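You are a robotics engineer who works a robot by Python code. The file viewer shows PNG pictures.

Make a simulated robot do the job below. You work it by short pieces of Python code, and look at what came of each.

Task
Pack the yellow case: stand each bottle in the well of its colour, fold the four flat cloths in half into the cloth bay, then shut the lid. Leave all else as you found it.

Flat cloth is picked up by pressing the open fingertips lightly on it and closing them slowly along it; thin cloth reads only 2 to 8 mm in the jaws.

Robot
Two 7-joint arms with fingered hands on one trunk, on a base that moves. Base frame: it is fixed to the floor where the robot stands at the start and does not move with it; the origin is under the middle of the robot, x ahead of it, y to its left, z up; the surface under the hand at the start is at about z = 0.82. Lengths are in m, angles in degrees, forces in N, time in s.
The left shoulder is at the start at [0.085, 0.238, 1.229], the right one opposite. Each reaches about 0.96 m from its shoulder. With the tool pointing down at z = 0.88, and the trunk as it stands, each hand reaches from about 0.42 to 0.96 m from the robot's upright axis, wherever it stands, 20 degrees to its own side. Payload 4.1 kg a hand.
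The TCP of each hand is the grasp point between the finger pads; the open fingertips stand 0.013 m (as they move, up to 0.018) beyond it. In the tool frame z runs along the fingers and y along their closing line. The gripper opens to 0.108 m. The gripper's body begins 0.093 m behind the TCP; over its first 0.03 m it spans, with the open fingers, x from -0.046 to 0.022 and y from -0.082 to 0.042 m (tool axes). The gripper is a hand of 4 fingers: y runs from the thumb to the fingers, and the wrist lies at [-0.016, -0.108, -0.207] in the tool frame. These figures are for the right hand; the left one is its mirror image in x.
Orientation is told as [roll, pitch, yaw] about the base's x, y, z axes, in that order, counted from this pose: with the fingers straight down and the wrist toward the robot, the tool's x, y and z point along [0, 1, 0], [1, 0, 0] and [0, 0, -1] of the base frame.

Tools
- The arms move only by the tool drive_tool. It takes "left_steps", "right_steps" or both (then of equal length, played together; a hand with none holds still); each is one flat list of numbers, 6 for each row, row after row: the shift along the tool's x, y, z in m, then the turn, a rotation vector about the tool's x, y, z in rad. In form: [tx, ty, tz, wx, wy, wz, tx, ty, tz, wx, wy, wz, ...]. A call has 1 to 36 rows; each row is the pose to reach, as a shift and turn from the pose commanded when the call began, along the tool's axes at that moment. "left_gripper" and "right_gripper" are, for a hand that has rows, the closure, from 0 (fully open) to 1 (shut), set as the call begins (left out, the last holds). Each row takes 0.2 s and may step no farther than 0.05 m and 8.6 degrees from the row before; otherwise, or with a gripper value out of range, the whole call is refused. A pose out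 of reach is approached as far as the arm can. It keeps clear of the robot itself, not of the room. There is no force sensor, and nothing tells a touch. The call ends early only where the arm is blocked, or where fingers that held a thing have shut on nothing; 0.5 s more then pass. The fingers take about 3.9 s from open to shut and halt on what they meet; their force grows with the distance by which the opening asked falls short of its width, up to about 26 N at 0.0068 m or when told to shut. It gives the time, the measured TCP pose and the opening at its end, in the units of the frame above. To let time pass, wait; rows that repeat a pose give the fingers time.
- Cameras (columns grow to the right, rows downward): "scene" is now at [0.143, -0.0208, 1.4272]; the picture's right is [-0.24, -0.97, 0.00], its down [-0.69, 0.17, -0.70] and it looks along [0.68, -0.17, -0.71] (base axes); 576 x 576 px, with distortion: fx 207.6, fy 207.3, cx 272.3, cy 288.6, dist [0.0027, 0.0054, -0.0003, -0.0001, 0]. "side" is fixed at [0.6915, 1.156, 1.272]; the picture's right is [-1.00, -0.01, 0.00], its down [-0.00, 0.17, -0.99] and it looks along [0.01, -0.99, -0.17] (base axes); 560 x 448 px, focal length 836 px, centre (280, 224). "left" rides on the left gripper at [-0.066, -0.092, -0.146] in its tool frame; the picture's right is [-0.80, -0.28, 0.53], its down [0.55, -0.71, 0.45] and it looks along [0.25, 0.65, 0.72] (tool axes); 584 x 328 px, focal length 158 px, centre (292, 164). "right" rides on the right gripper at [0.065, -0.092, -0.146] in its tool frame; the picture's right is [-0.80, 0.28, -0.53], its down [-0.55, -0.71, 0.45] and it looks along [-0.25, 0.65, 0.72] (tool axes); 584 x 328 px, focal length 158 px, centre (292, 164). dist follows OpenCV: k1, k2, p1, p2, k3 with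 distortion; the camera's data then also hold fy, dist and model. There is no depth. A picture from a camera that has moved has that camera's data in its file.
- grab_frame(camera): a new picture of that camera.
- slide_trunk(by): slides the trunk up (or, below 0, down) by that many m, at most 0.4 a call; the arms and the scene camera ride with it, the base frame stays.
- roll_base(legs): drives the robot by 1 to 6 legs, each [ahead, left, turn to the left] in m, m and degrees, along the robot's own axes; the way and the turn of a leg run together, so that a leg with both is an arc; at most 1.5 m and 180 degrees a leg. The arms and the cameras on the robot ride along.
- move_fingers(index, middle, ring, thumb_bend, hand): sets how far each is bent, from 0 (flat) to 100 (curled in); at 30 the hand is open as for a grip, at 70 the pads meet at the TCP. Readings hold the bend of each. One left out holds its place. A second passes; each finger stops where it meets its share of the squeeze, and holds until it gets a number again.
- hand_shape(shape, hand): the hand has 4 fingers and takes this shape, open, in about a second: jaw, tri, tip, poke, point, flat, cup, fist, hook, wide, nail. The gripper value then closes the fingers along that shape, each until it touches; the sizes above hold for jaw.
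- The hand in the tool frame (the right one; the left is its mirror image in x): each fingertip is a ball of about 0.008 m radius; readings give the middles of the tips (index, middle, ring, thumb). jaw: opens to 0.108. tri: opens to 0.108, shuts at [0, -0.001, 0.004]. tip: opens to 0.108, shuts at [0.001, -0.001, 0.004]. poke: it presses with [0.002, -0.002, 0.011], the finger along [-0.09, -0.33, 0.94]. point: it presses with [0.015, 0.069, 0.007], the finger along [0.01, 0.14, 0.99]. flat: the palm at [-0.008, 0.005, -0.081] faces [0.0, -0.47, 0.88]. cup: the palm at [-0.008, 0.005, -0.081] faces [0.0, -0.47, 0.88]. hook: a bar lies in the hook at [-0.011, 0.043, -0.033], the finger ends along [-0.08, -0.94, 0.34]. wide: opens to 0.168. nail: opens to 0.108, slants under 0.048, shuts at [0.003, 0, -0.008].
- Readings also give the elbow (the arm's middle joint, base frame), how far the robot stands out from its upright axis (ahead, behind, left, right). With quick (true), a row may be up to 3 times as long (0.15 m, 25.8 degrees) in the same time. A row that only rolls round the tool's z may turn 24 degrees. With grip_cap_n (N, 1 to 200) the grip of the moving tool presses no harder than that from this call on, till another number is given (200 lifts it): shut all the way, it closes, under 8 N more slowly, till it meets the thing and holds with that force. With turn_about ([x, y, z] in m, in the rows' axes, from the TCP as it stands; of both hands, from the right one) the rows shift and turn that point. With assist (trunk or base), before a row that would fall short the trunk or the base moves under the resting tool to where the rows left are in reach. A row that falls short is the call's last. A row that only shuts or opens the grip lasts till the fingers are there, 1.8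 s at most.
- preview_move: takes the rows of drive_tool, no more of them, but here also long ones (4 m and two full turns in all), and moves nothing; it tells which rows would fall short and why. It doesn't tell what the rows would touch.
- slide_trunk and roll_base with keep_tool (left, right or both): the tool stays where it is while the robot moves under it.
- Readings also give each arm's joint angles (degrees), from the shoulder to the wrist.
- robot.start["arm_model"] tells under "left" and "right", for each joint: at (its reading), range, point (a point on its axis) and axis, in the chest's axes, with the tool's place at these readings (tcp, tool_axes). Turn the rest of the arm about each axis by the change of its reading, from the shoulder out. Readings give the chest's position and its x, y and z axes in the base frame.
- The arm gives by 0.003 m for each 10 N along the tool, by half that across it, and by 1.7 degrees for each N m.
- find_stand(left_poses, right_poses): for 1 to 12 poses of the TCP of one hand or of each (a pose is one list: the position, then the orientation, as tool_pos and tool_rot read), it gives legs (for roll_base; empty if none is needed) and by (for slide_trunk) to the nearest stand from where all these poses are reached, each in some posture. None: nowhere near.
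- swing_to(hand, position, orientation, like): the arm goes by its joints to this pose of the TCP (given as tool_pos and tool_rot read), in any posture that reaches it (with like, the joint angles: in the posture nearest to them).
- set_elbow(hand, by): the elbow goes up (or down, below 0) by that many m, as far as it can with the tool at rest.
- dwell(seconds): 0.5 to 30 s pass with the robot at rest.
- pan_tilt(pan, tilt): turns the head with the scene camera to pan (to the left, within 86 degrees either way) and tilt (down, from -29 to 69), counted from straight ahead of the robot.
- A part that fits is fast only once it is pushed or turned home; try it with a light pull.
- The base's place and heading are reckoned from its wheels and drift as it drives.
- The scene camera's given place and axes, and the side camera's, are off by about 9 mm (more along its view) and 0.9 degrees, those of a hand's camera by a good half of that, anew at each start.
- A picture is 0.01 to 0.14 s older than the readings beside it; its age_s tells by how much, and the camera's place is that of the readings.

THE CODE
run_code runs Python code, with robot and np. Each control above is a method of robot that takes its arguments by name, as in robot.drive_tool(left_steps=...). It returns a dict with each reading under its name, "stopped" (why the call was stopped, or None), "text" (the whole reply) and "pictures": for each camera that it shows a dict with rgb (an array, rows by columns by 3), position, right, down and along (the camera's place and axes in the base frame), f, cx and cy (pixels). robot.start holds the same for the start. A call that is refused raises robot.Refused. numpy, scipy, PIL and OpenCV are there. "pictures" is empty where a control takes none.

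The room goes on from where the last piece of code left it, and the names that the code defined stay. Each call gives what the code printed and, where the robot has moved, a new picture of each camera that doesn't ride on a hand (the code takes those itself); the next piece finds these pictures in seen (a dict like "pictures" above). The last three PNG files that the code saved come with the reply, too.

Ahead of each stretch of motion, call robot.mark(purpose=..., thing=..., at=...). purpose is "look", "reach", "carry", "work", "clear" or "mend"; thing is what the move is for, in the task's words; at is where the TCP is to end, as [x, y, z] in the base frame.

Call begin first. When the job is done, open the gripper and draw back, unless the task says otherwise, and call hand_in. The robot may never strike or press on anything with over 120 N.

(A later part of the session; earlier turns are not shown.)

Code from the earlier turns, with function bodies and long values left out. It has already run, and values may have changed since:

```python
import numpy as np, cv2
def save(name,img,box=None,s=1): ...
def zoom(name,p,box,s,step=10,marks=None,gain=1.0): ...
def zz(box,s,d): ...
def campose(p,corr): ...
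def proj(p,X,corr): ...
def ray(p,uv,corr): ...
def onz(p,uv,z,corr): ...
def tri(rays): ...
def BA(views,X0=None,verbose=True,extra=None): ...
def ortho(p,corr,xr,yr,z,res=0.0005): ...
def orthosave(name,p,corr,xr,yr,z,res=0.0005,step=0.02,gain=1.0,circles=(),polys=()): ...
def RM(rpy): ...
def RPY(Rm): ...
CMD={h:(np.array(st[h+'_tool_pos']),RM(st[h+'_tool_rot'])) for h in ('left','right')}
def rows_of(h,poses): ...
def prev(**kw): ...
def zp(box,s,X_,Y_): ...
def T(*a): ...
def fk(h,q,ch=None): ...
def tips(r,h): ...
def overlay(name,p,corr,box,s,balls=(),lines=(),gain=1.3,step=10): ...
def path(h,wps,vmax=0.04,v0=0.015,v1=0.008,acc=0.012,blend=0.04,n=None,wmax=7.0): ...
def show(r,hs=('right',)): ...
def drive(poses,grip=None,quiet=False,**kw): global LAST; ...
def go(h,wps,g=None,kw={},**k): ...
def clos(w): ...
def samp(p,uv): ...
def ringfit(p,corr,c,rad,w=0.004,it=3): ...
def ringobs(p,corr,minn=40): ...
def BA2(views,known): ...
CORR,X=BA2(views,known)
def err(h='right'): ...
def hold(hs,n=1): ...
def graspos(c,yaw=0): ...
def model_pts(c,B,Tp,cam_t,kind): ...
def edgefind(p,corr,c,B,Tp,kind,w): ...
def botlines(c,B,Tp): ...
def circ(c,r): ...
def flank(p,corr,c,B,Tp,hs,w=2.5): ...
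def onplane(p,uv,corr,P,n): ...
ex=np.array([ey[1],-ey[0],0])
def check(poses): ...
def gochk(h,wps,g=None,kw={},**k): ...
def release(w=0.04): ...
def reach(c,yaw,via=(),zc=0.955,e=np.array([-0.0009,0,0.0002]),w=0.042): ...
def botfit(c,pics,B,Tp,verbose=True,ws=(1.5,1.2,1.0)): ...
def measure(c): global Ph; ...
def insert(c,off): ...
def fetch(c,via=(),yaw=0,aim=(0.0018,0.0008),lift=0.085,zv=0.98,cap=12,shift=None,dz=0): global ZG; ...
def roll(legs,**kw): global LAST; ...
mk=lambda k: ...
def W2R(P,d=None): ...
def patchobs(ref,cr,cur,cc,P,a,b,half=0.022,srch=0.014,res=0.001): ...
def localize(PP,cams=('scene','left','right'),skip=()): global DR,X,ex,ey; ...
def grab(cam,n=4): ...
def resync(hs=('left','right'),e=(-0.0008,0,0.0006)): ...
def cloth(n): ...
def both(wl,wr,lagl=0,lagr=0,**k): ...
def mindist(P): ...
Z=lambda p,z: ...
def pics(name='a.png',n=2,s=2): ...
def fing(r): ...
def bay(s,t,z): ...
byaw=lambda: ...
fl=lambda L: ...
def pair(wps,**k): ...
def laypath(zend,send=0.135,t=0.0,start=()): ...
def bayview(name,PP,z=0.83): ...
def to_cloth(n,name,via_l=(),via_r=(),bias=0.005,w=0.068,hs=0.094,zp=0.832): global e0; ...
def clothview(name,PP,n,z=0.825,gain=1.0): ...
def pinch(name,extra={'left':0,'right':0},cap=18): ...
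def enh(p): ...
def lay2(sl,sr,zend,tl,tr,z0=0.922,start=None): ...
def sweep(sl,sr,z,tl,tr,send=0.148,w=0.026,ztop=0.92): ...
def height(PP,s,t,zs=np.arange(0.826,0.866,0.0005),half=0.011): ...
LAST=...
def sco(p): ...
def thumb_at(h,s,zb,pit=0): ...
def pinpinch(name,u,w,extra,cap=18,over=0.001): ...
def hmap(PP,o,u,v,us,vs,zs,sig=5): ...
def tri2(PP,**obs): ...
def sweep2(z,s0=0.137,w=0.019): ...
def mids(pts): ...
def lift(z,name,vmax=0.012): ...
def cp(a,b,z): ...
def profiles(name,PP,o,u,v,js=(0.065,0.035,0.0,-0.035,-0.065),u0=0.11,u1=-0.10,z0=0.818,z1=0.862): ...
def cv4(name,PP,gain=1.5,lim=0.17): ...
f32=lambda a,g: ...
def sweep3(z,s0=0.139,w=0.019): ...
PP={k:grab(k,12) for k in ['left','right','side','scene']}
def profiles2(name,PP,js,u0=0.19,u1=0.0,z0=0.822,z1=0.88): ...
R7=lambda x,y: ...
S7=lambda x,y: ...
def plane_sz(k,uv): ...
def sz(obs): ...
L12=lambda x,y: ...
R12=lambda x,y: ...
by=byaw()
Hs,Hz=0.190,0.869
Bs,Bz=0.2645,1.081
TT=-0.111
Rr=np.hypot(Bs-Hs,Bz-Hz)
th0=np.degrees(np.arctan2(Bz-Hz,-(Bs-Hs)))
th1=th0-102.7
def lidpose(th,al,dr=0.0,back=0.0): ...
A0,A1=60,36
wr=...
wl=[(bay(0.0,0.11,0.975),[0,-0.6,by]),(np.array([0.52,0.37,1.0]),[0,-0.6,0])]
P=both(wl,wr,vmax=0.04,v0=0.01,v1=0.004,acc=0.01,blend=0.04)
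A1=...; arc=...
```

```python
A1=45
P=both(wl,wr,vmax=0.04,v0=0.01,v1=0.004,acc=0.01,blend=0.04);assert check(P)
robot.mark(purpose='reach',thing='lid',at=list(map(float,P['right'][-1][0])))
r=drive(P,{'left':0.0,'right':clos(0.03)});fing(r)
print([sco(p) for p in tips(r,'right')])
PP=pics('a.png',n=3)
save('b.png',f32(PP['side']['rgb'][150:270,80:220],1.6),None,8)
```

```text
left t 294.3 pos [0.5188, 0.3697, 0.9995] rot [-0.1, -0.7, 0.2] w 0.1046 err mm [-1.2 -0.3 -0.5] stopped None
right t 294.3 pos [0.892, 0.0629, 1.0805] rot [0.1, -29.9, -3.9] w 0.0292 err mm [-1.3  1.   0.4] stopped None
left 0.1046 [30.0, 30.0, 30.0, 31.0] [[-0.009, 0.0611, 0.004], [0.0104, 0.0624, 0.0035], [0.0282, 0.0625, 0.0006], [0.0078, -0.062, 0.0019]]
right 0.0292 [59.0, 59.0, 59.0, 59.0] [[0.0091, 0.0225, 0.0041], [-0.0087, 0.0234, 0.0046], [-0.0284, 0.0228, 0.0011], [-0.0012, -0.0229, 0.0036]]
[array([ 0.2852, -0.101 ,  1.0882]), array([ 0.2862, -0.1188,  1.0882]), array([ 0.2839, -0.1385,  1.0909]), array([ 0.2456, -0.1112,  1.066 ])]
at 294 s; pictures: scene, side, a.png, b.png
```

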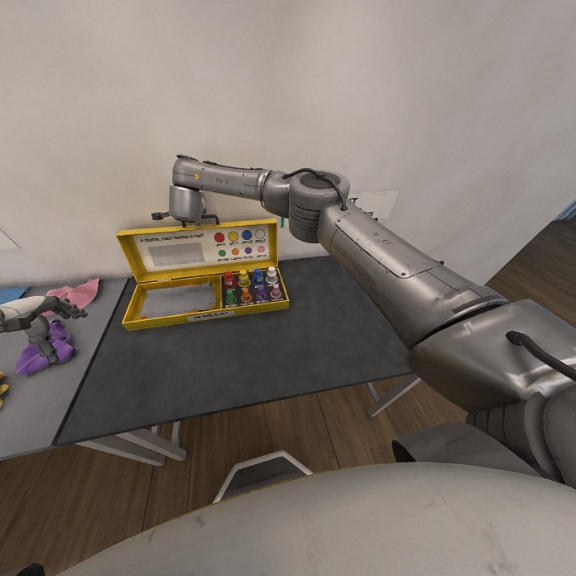

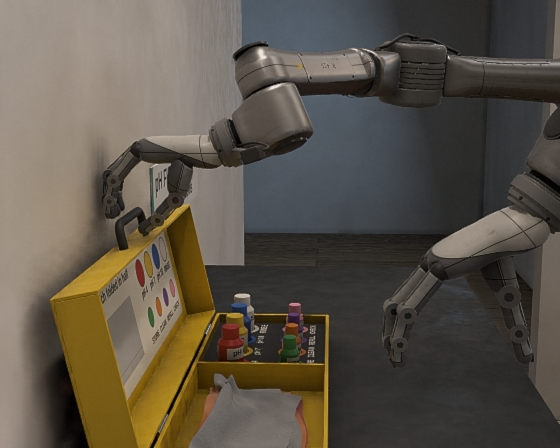

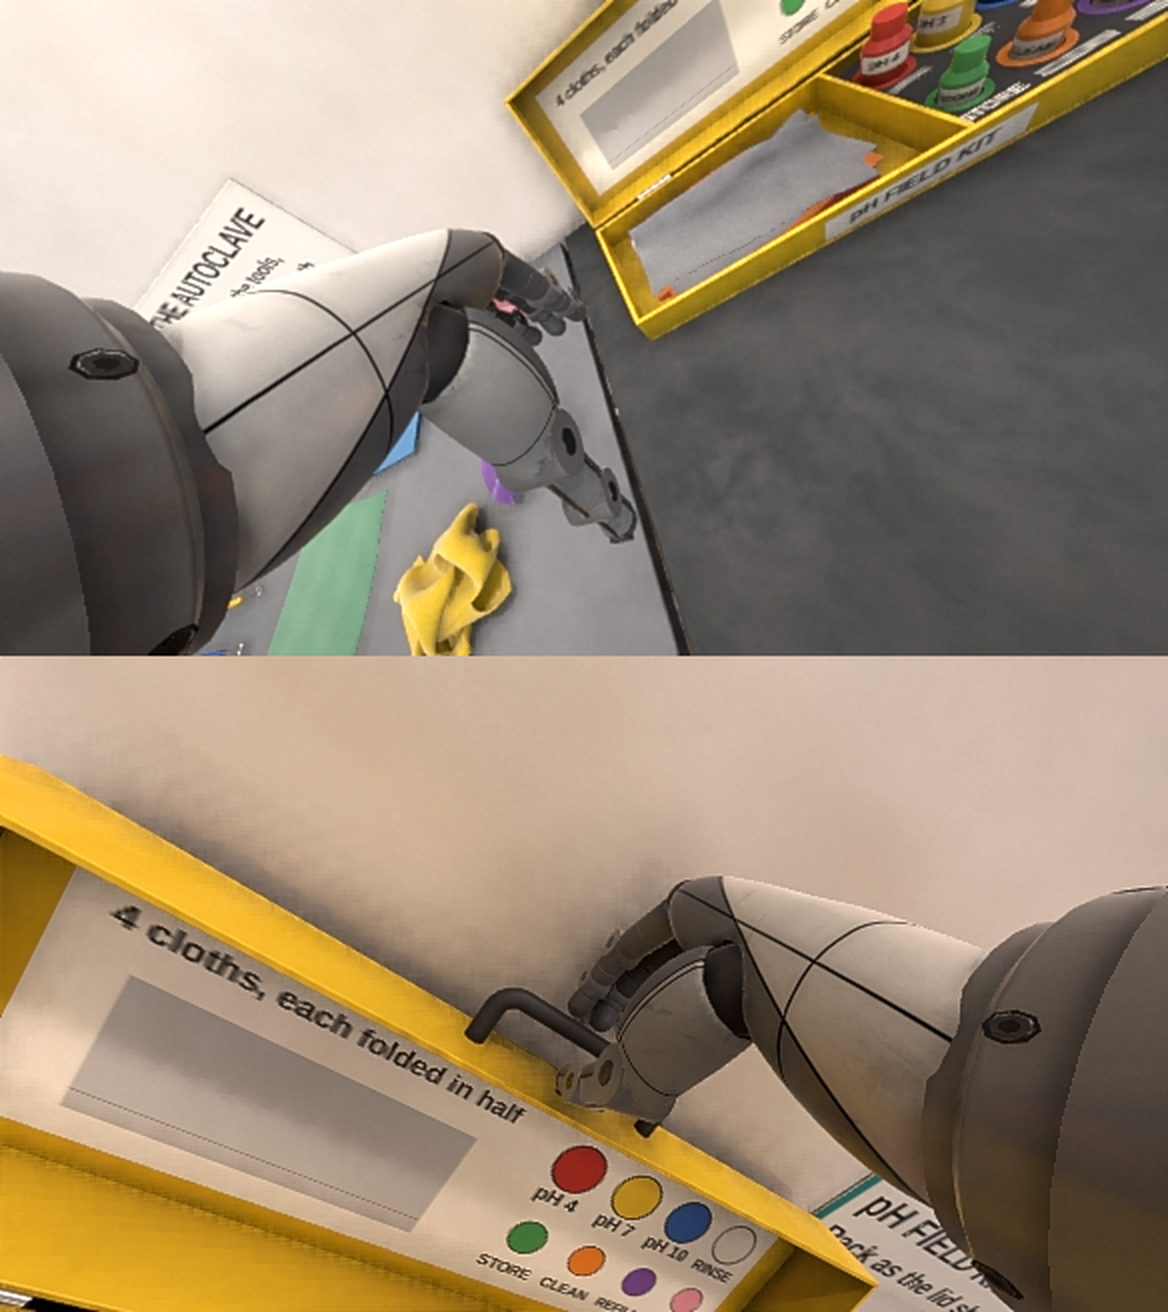

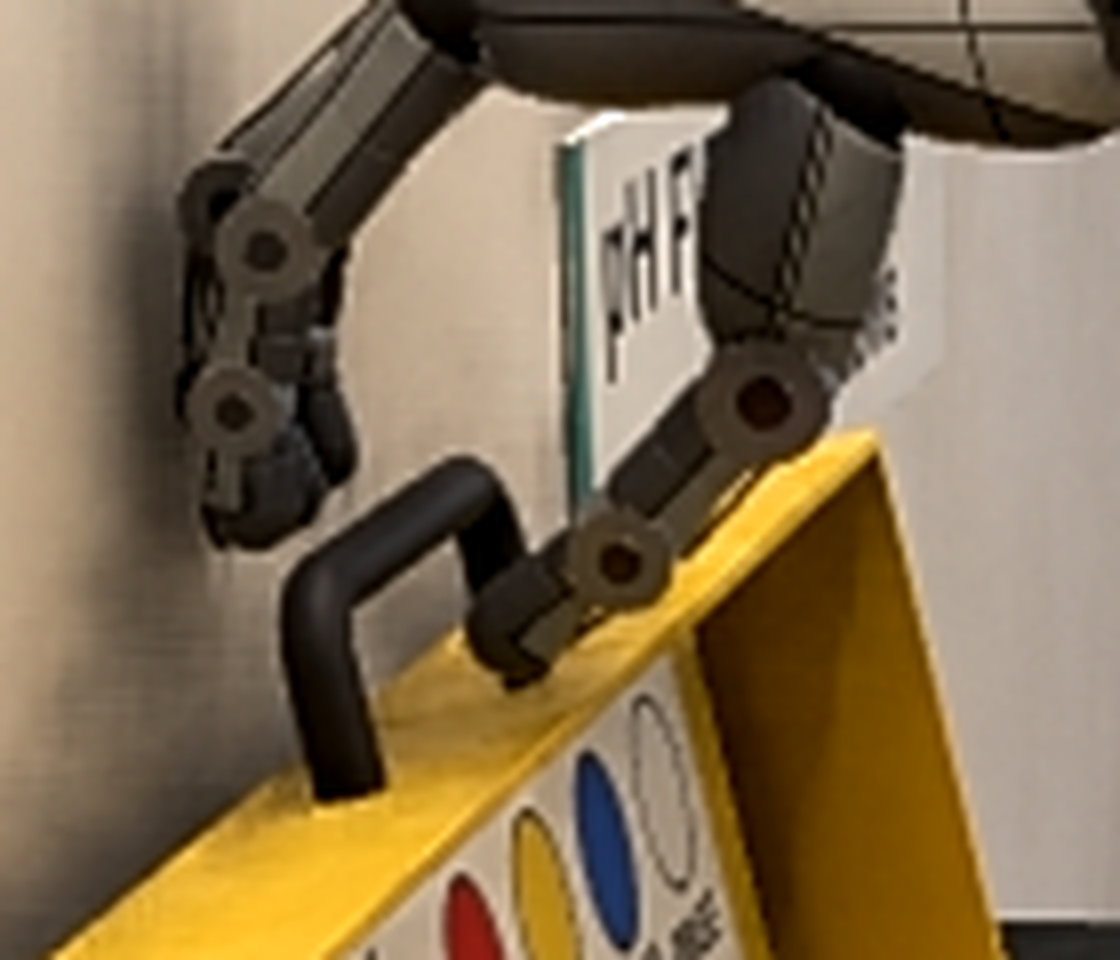

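```python
robot.mark(purpose='work',thing='lid',at=list(map(float,lidpose(th1,A1)[0])))
r=drive(hold(['right'],4),{'right':1},grip_cap_n=10);fing(r)
assert 0.005<r['right_gripper_width']<0.016
N=24;thE=th1-0.3
f=np.linspace(0,1,N+1)[1:];g=f**2*(3-2*f);g=0.75*g+0.25*(1-(1-f)**2)*f**0.5
A=[lidpose(th0+(thE-th0)*k,A0+(A1-A0)*k) for k in g]
Pr=[(p,RM(o_)) for p,o_ in A]
print(np.round(np.diff([0]+list(g))*0.404,3))
assert check({'right':Pr})
r=drive({'right':Pr});fing(r)
PP=pics('a.png',n=3)
save('b.png',f32(PP['side']['rgb'][230:448,140:440],1.6),None,4)
```

```text
right t 297.7 pos [0.8919, 0.0628, 1.0801] rot [0.1, -29.9, -3.8] w 0.0085 err mm [-1.4  0.9 -0. ] stopped None
left 0.1046 [30.0, 30.0, 30.0, 31.0] [[-0.009, 0.0611, 0.004], [0.0104, 0.0624, 0.0035], [0.0282, 0.0625, 0.0006], [0.0078, -0.062, 0.0019]]
right 0.0085 [67.0, 66.0, 66.0, 68.0] [[0.0077, 0.0135, 0.0046], [-0.0105, 0.0128, 0.0028], [-0.0272, 0.0123, 0.0004], [0.0017, -0.0108, 0.0032]]
[0.003 0.007 0.011 0.014 0.016 0.018 0.02  0.021 0.023 0.023 0.024 0.024 0.024 0.024 0.023 0.022 0.021 0.019 0.017 0.015 0.013 0.01  0.007 0.004]
right t 303.0 pos [0.5917, 0.0816, 0.8984] rot [-0.3, -45.3, -3.5] w 0.0096 err mm [-4.6  0.7  5.2] stopped None
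left 0.1046 [30.0, 30.0, 30.0, 31.0] [[-0.009, 0.0611, 0.004], [0.0104, 0.0624, 0.0035], [0.0282, 0.0625, 0.0006], [0.0078, -0.062, 0.0019]]
right 0.0096 [67.0, 66.0, 68.0, 67.0] [[0.0093, 0.0121, 0.004], [-0.0105, 0.0128, 0.0028], [-0.0276, 0.0112, -0.0004], [0.0018, -0.0087, 0.0021]]
at 303 s; pictures: scene, side, a.png, b.png
```

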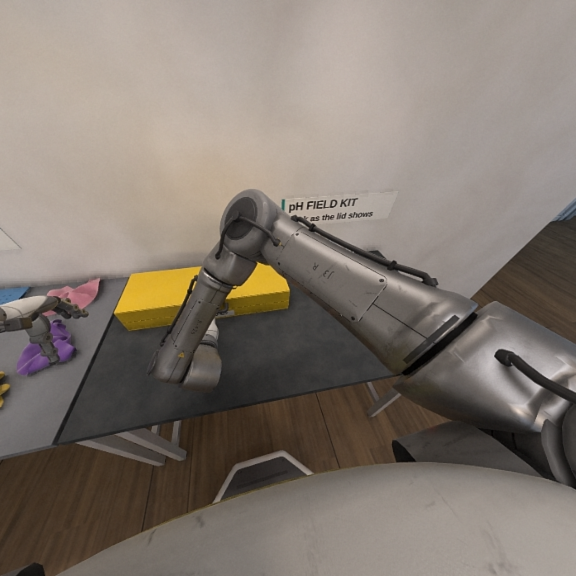

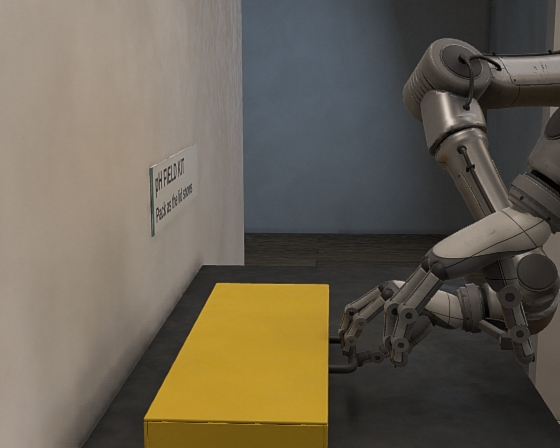

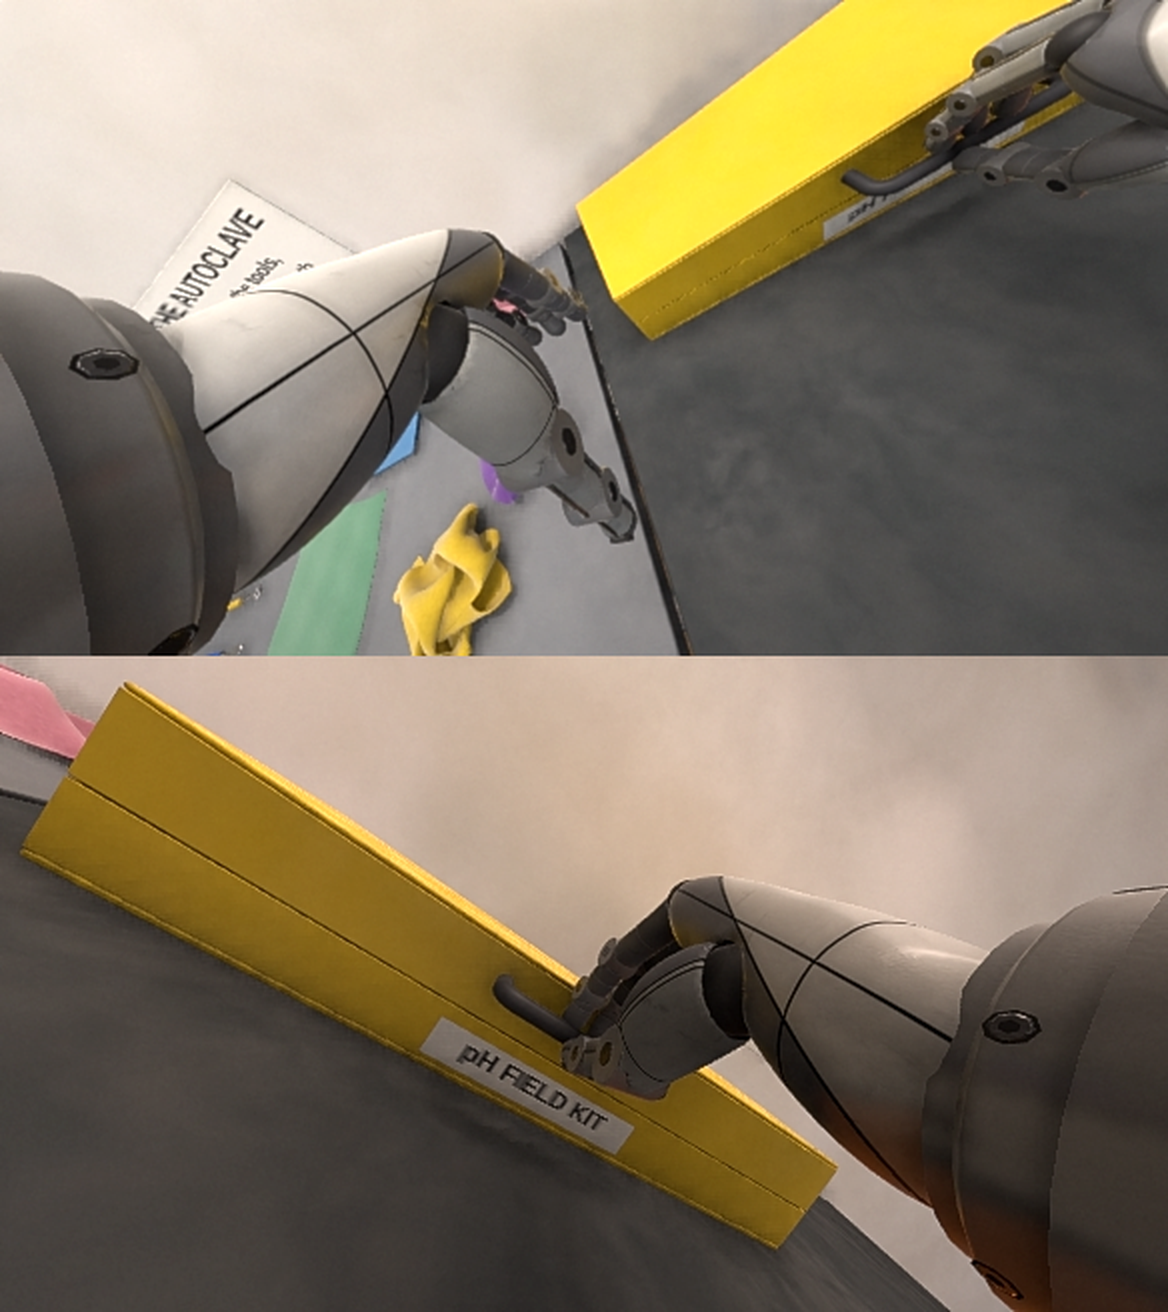

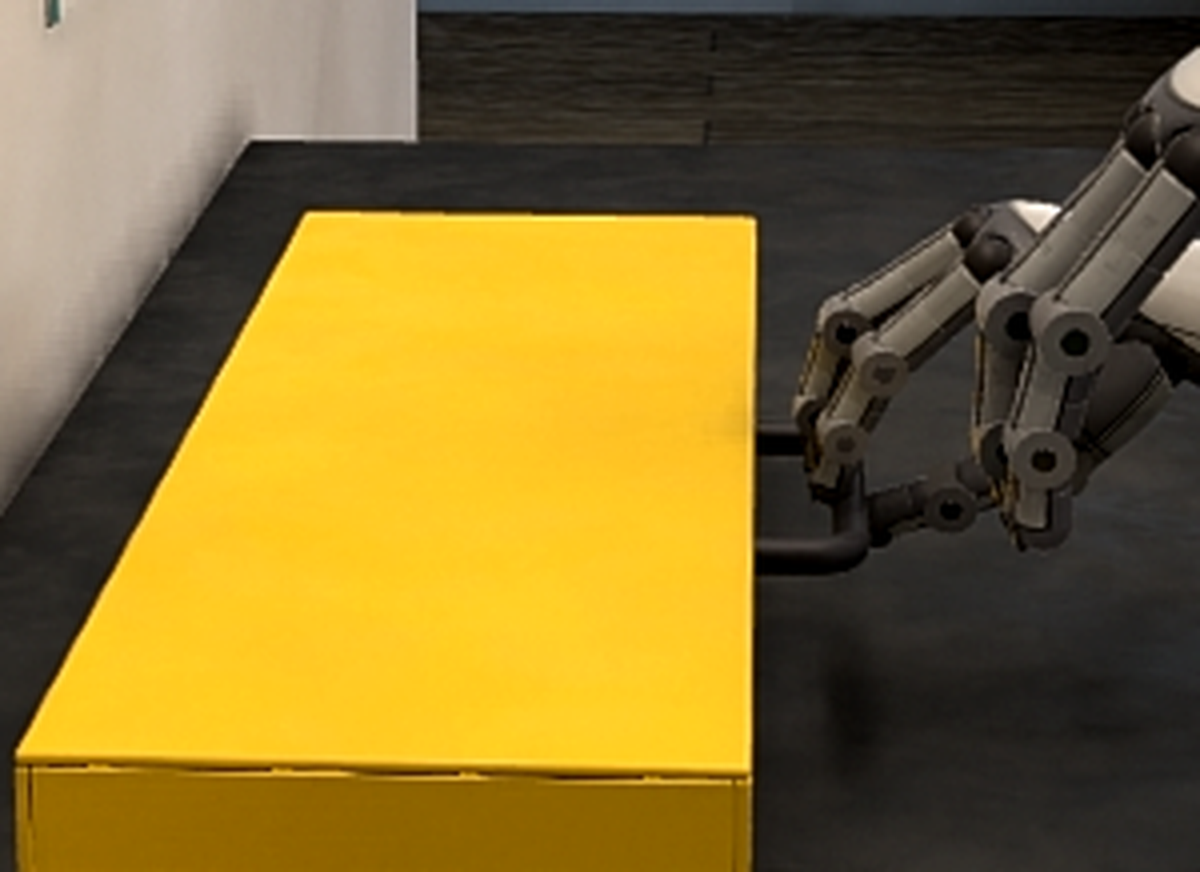

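```python
p0,Q=CMD['right'];tz=Q[:,2]
Pr=[(p0-tz*0.004,Q),(p0-tz*0.007,Q),(p0-tz*0.008,Q),(p0-tz*0.011,Q)]
keep=CMD['right'];CMD['right']=Pr[-1]
Pr+=path('right',[(p0-tz*0.055,Q,0.018),(np.array([0.55,0.02,0.99]),[0,-25,by]),(np.array([0.51,-0.2,1.0]),[0,-3,0])],vmax=0.038,v0=0.005,v1=0.006,acc=0.008)
CMD['right']=keep
print(len(Pr));assert check({'right':Pr})
robot.mark(purpose='clear',thing='lid',at=list(map(float,Pr[-1][0])))
r=drive({'right':Pr},{'right':0.0});fing(r)
PP=pics('a.png',n=4)
save('b.png',PP['scene']['rgb'][180:460,0:500],None,3)
```

```text
18
right t 307.8 pos [0.5087, -0.2, 1.0001] rot [-0.1, -3.2, 0.1] w 0.1051 err mm [-1.3  0.   0.1] stopped None
left 0.1046 [30.0, 30.0, 30.0, 31.0] [[-0.009, 0.0611, 0.004], [0.0104, 0.0624, 0.0035], [0.0282, 0.0625, 0.0006], [0.0078, -0.062, 0.0019]]
right 0.1051 [30.0, 30.0, 30.0, 31.0] [[0.0093, 0.0614, 0.0037], [-0.01, 0.0611, 0.0048], [-0.0277, 0.0612, -0.0002], [-0.0071, -0.0615, 0.0019]]
at 308 s; pictures: scene, side, a.png, b.png
```

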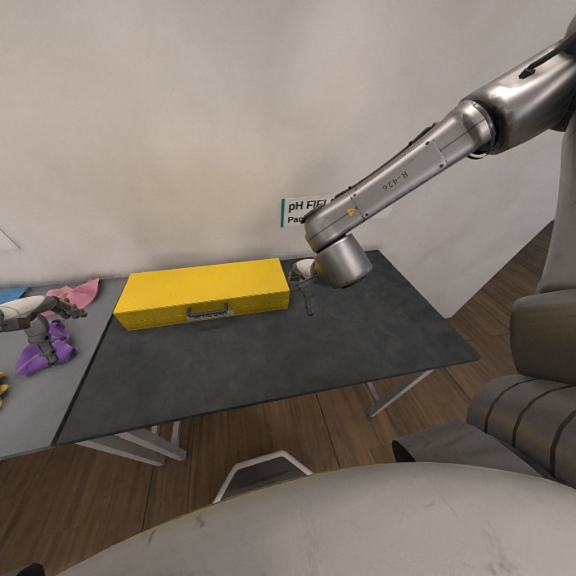

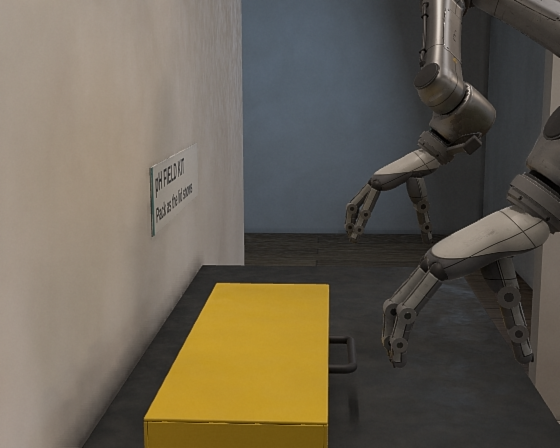

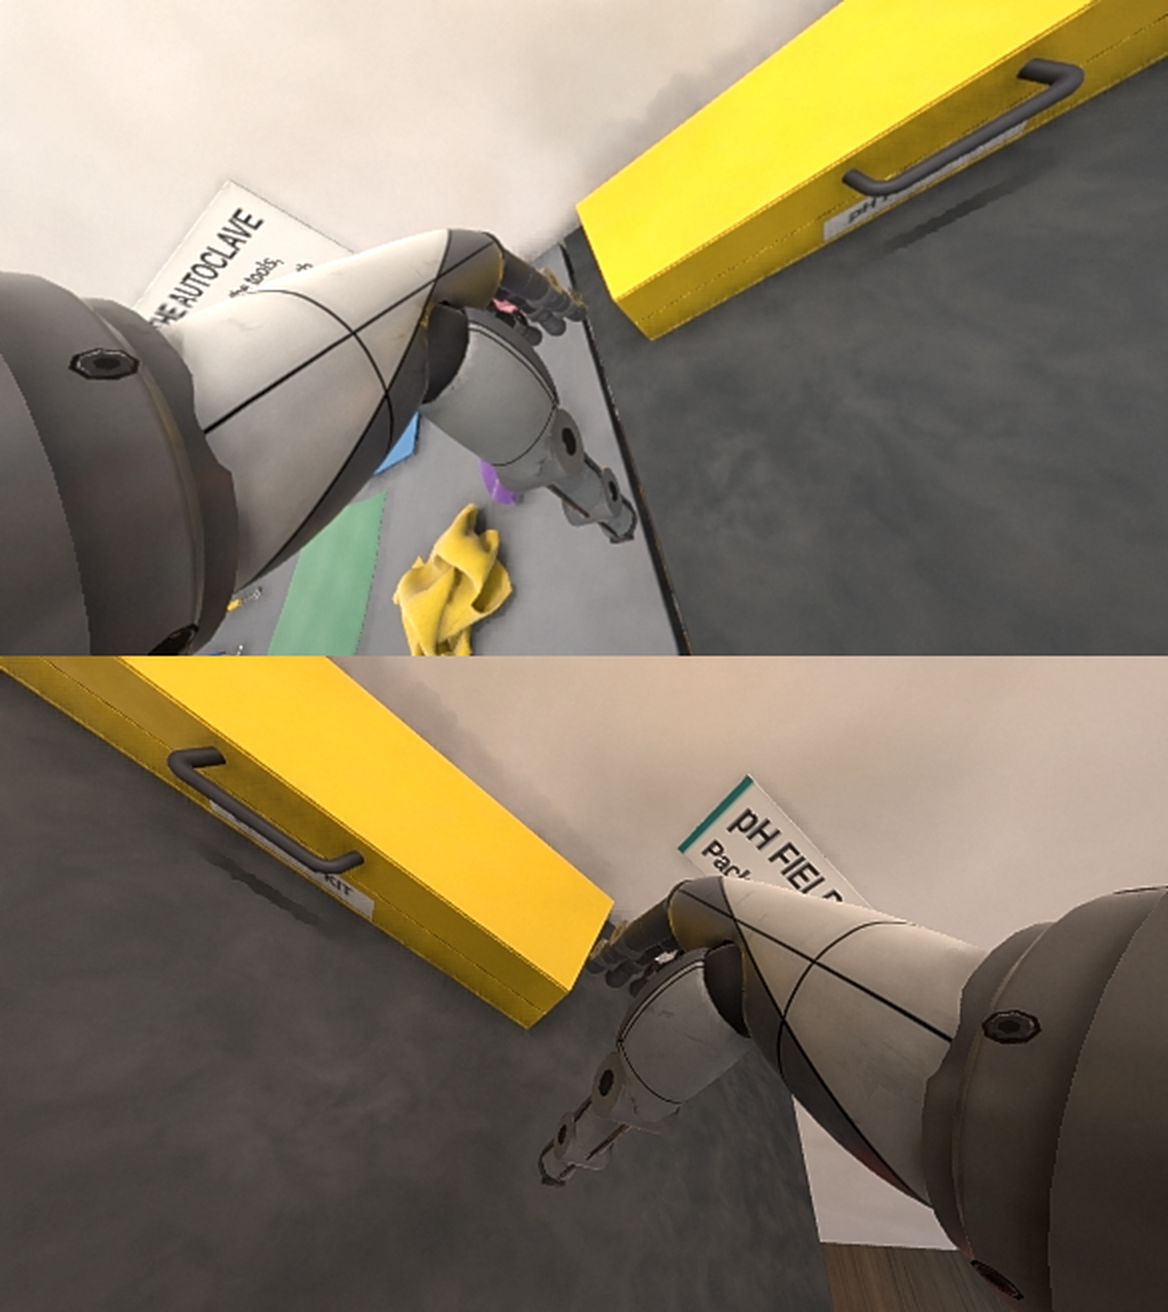

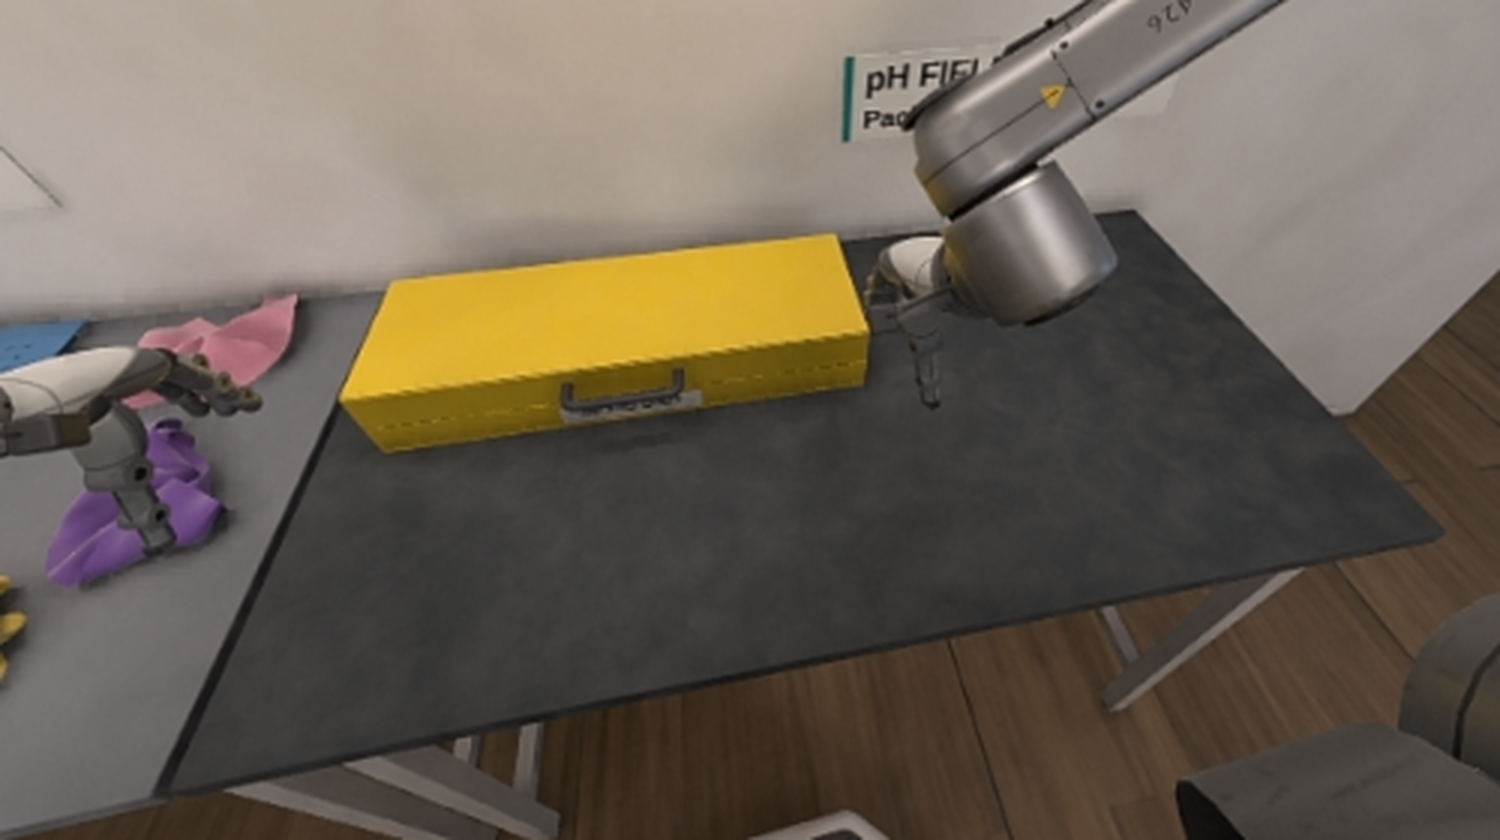

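Request:
hand_in()

```text
Handed in.
```

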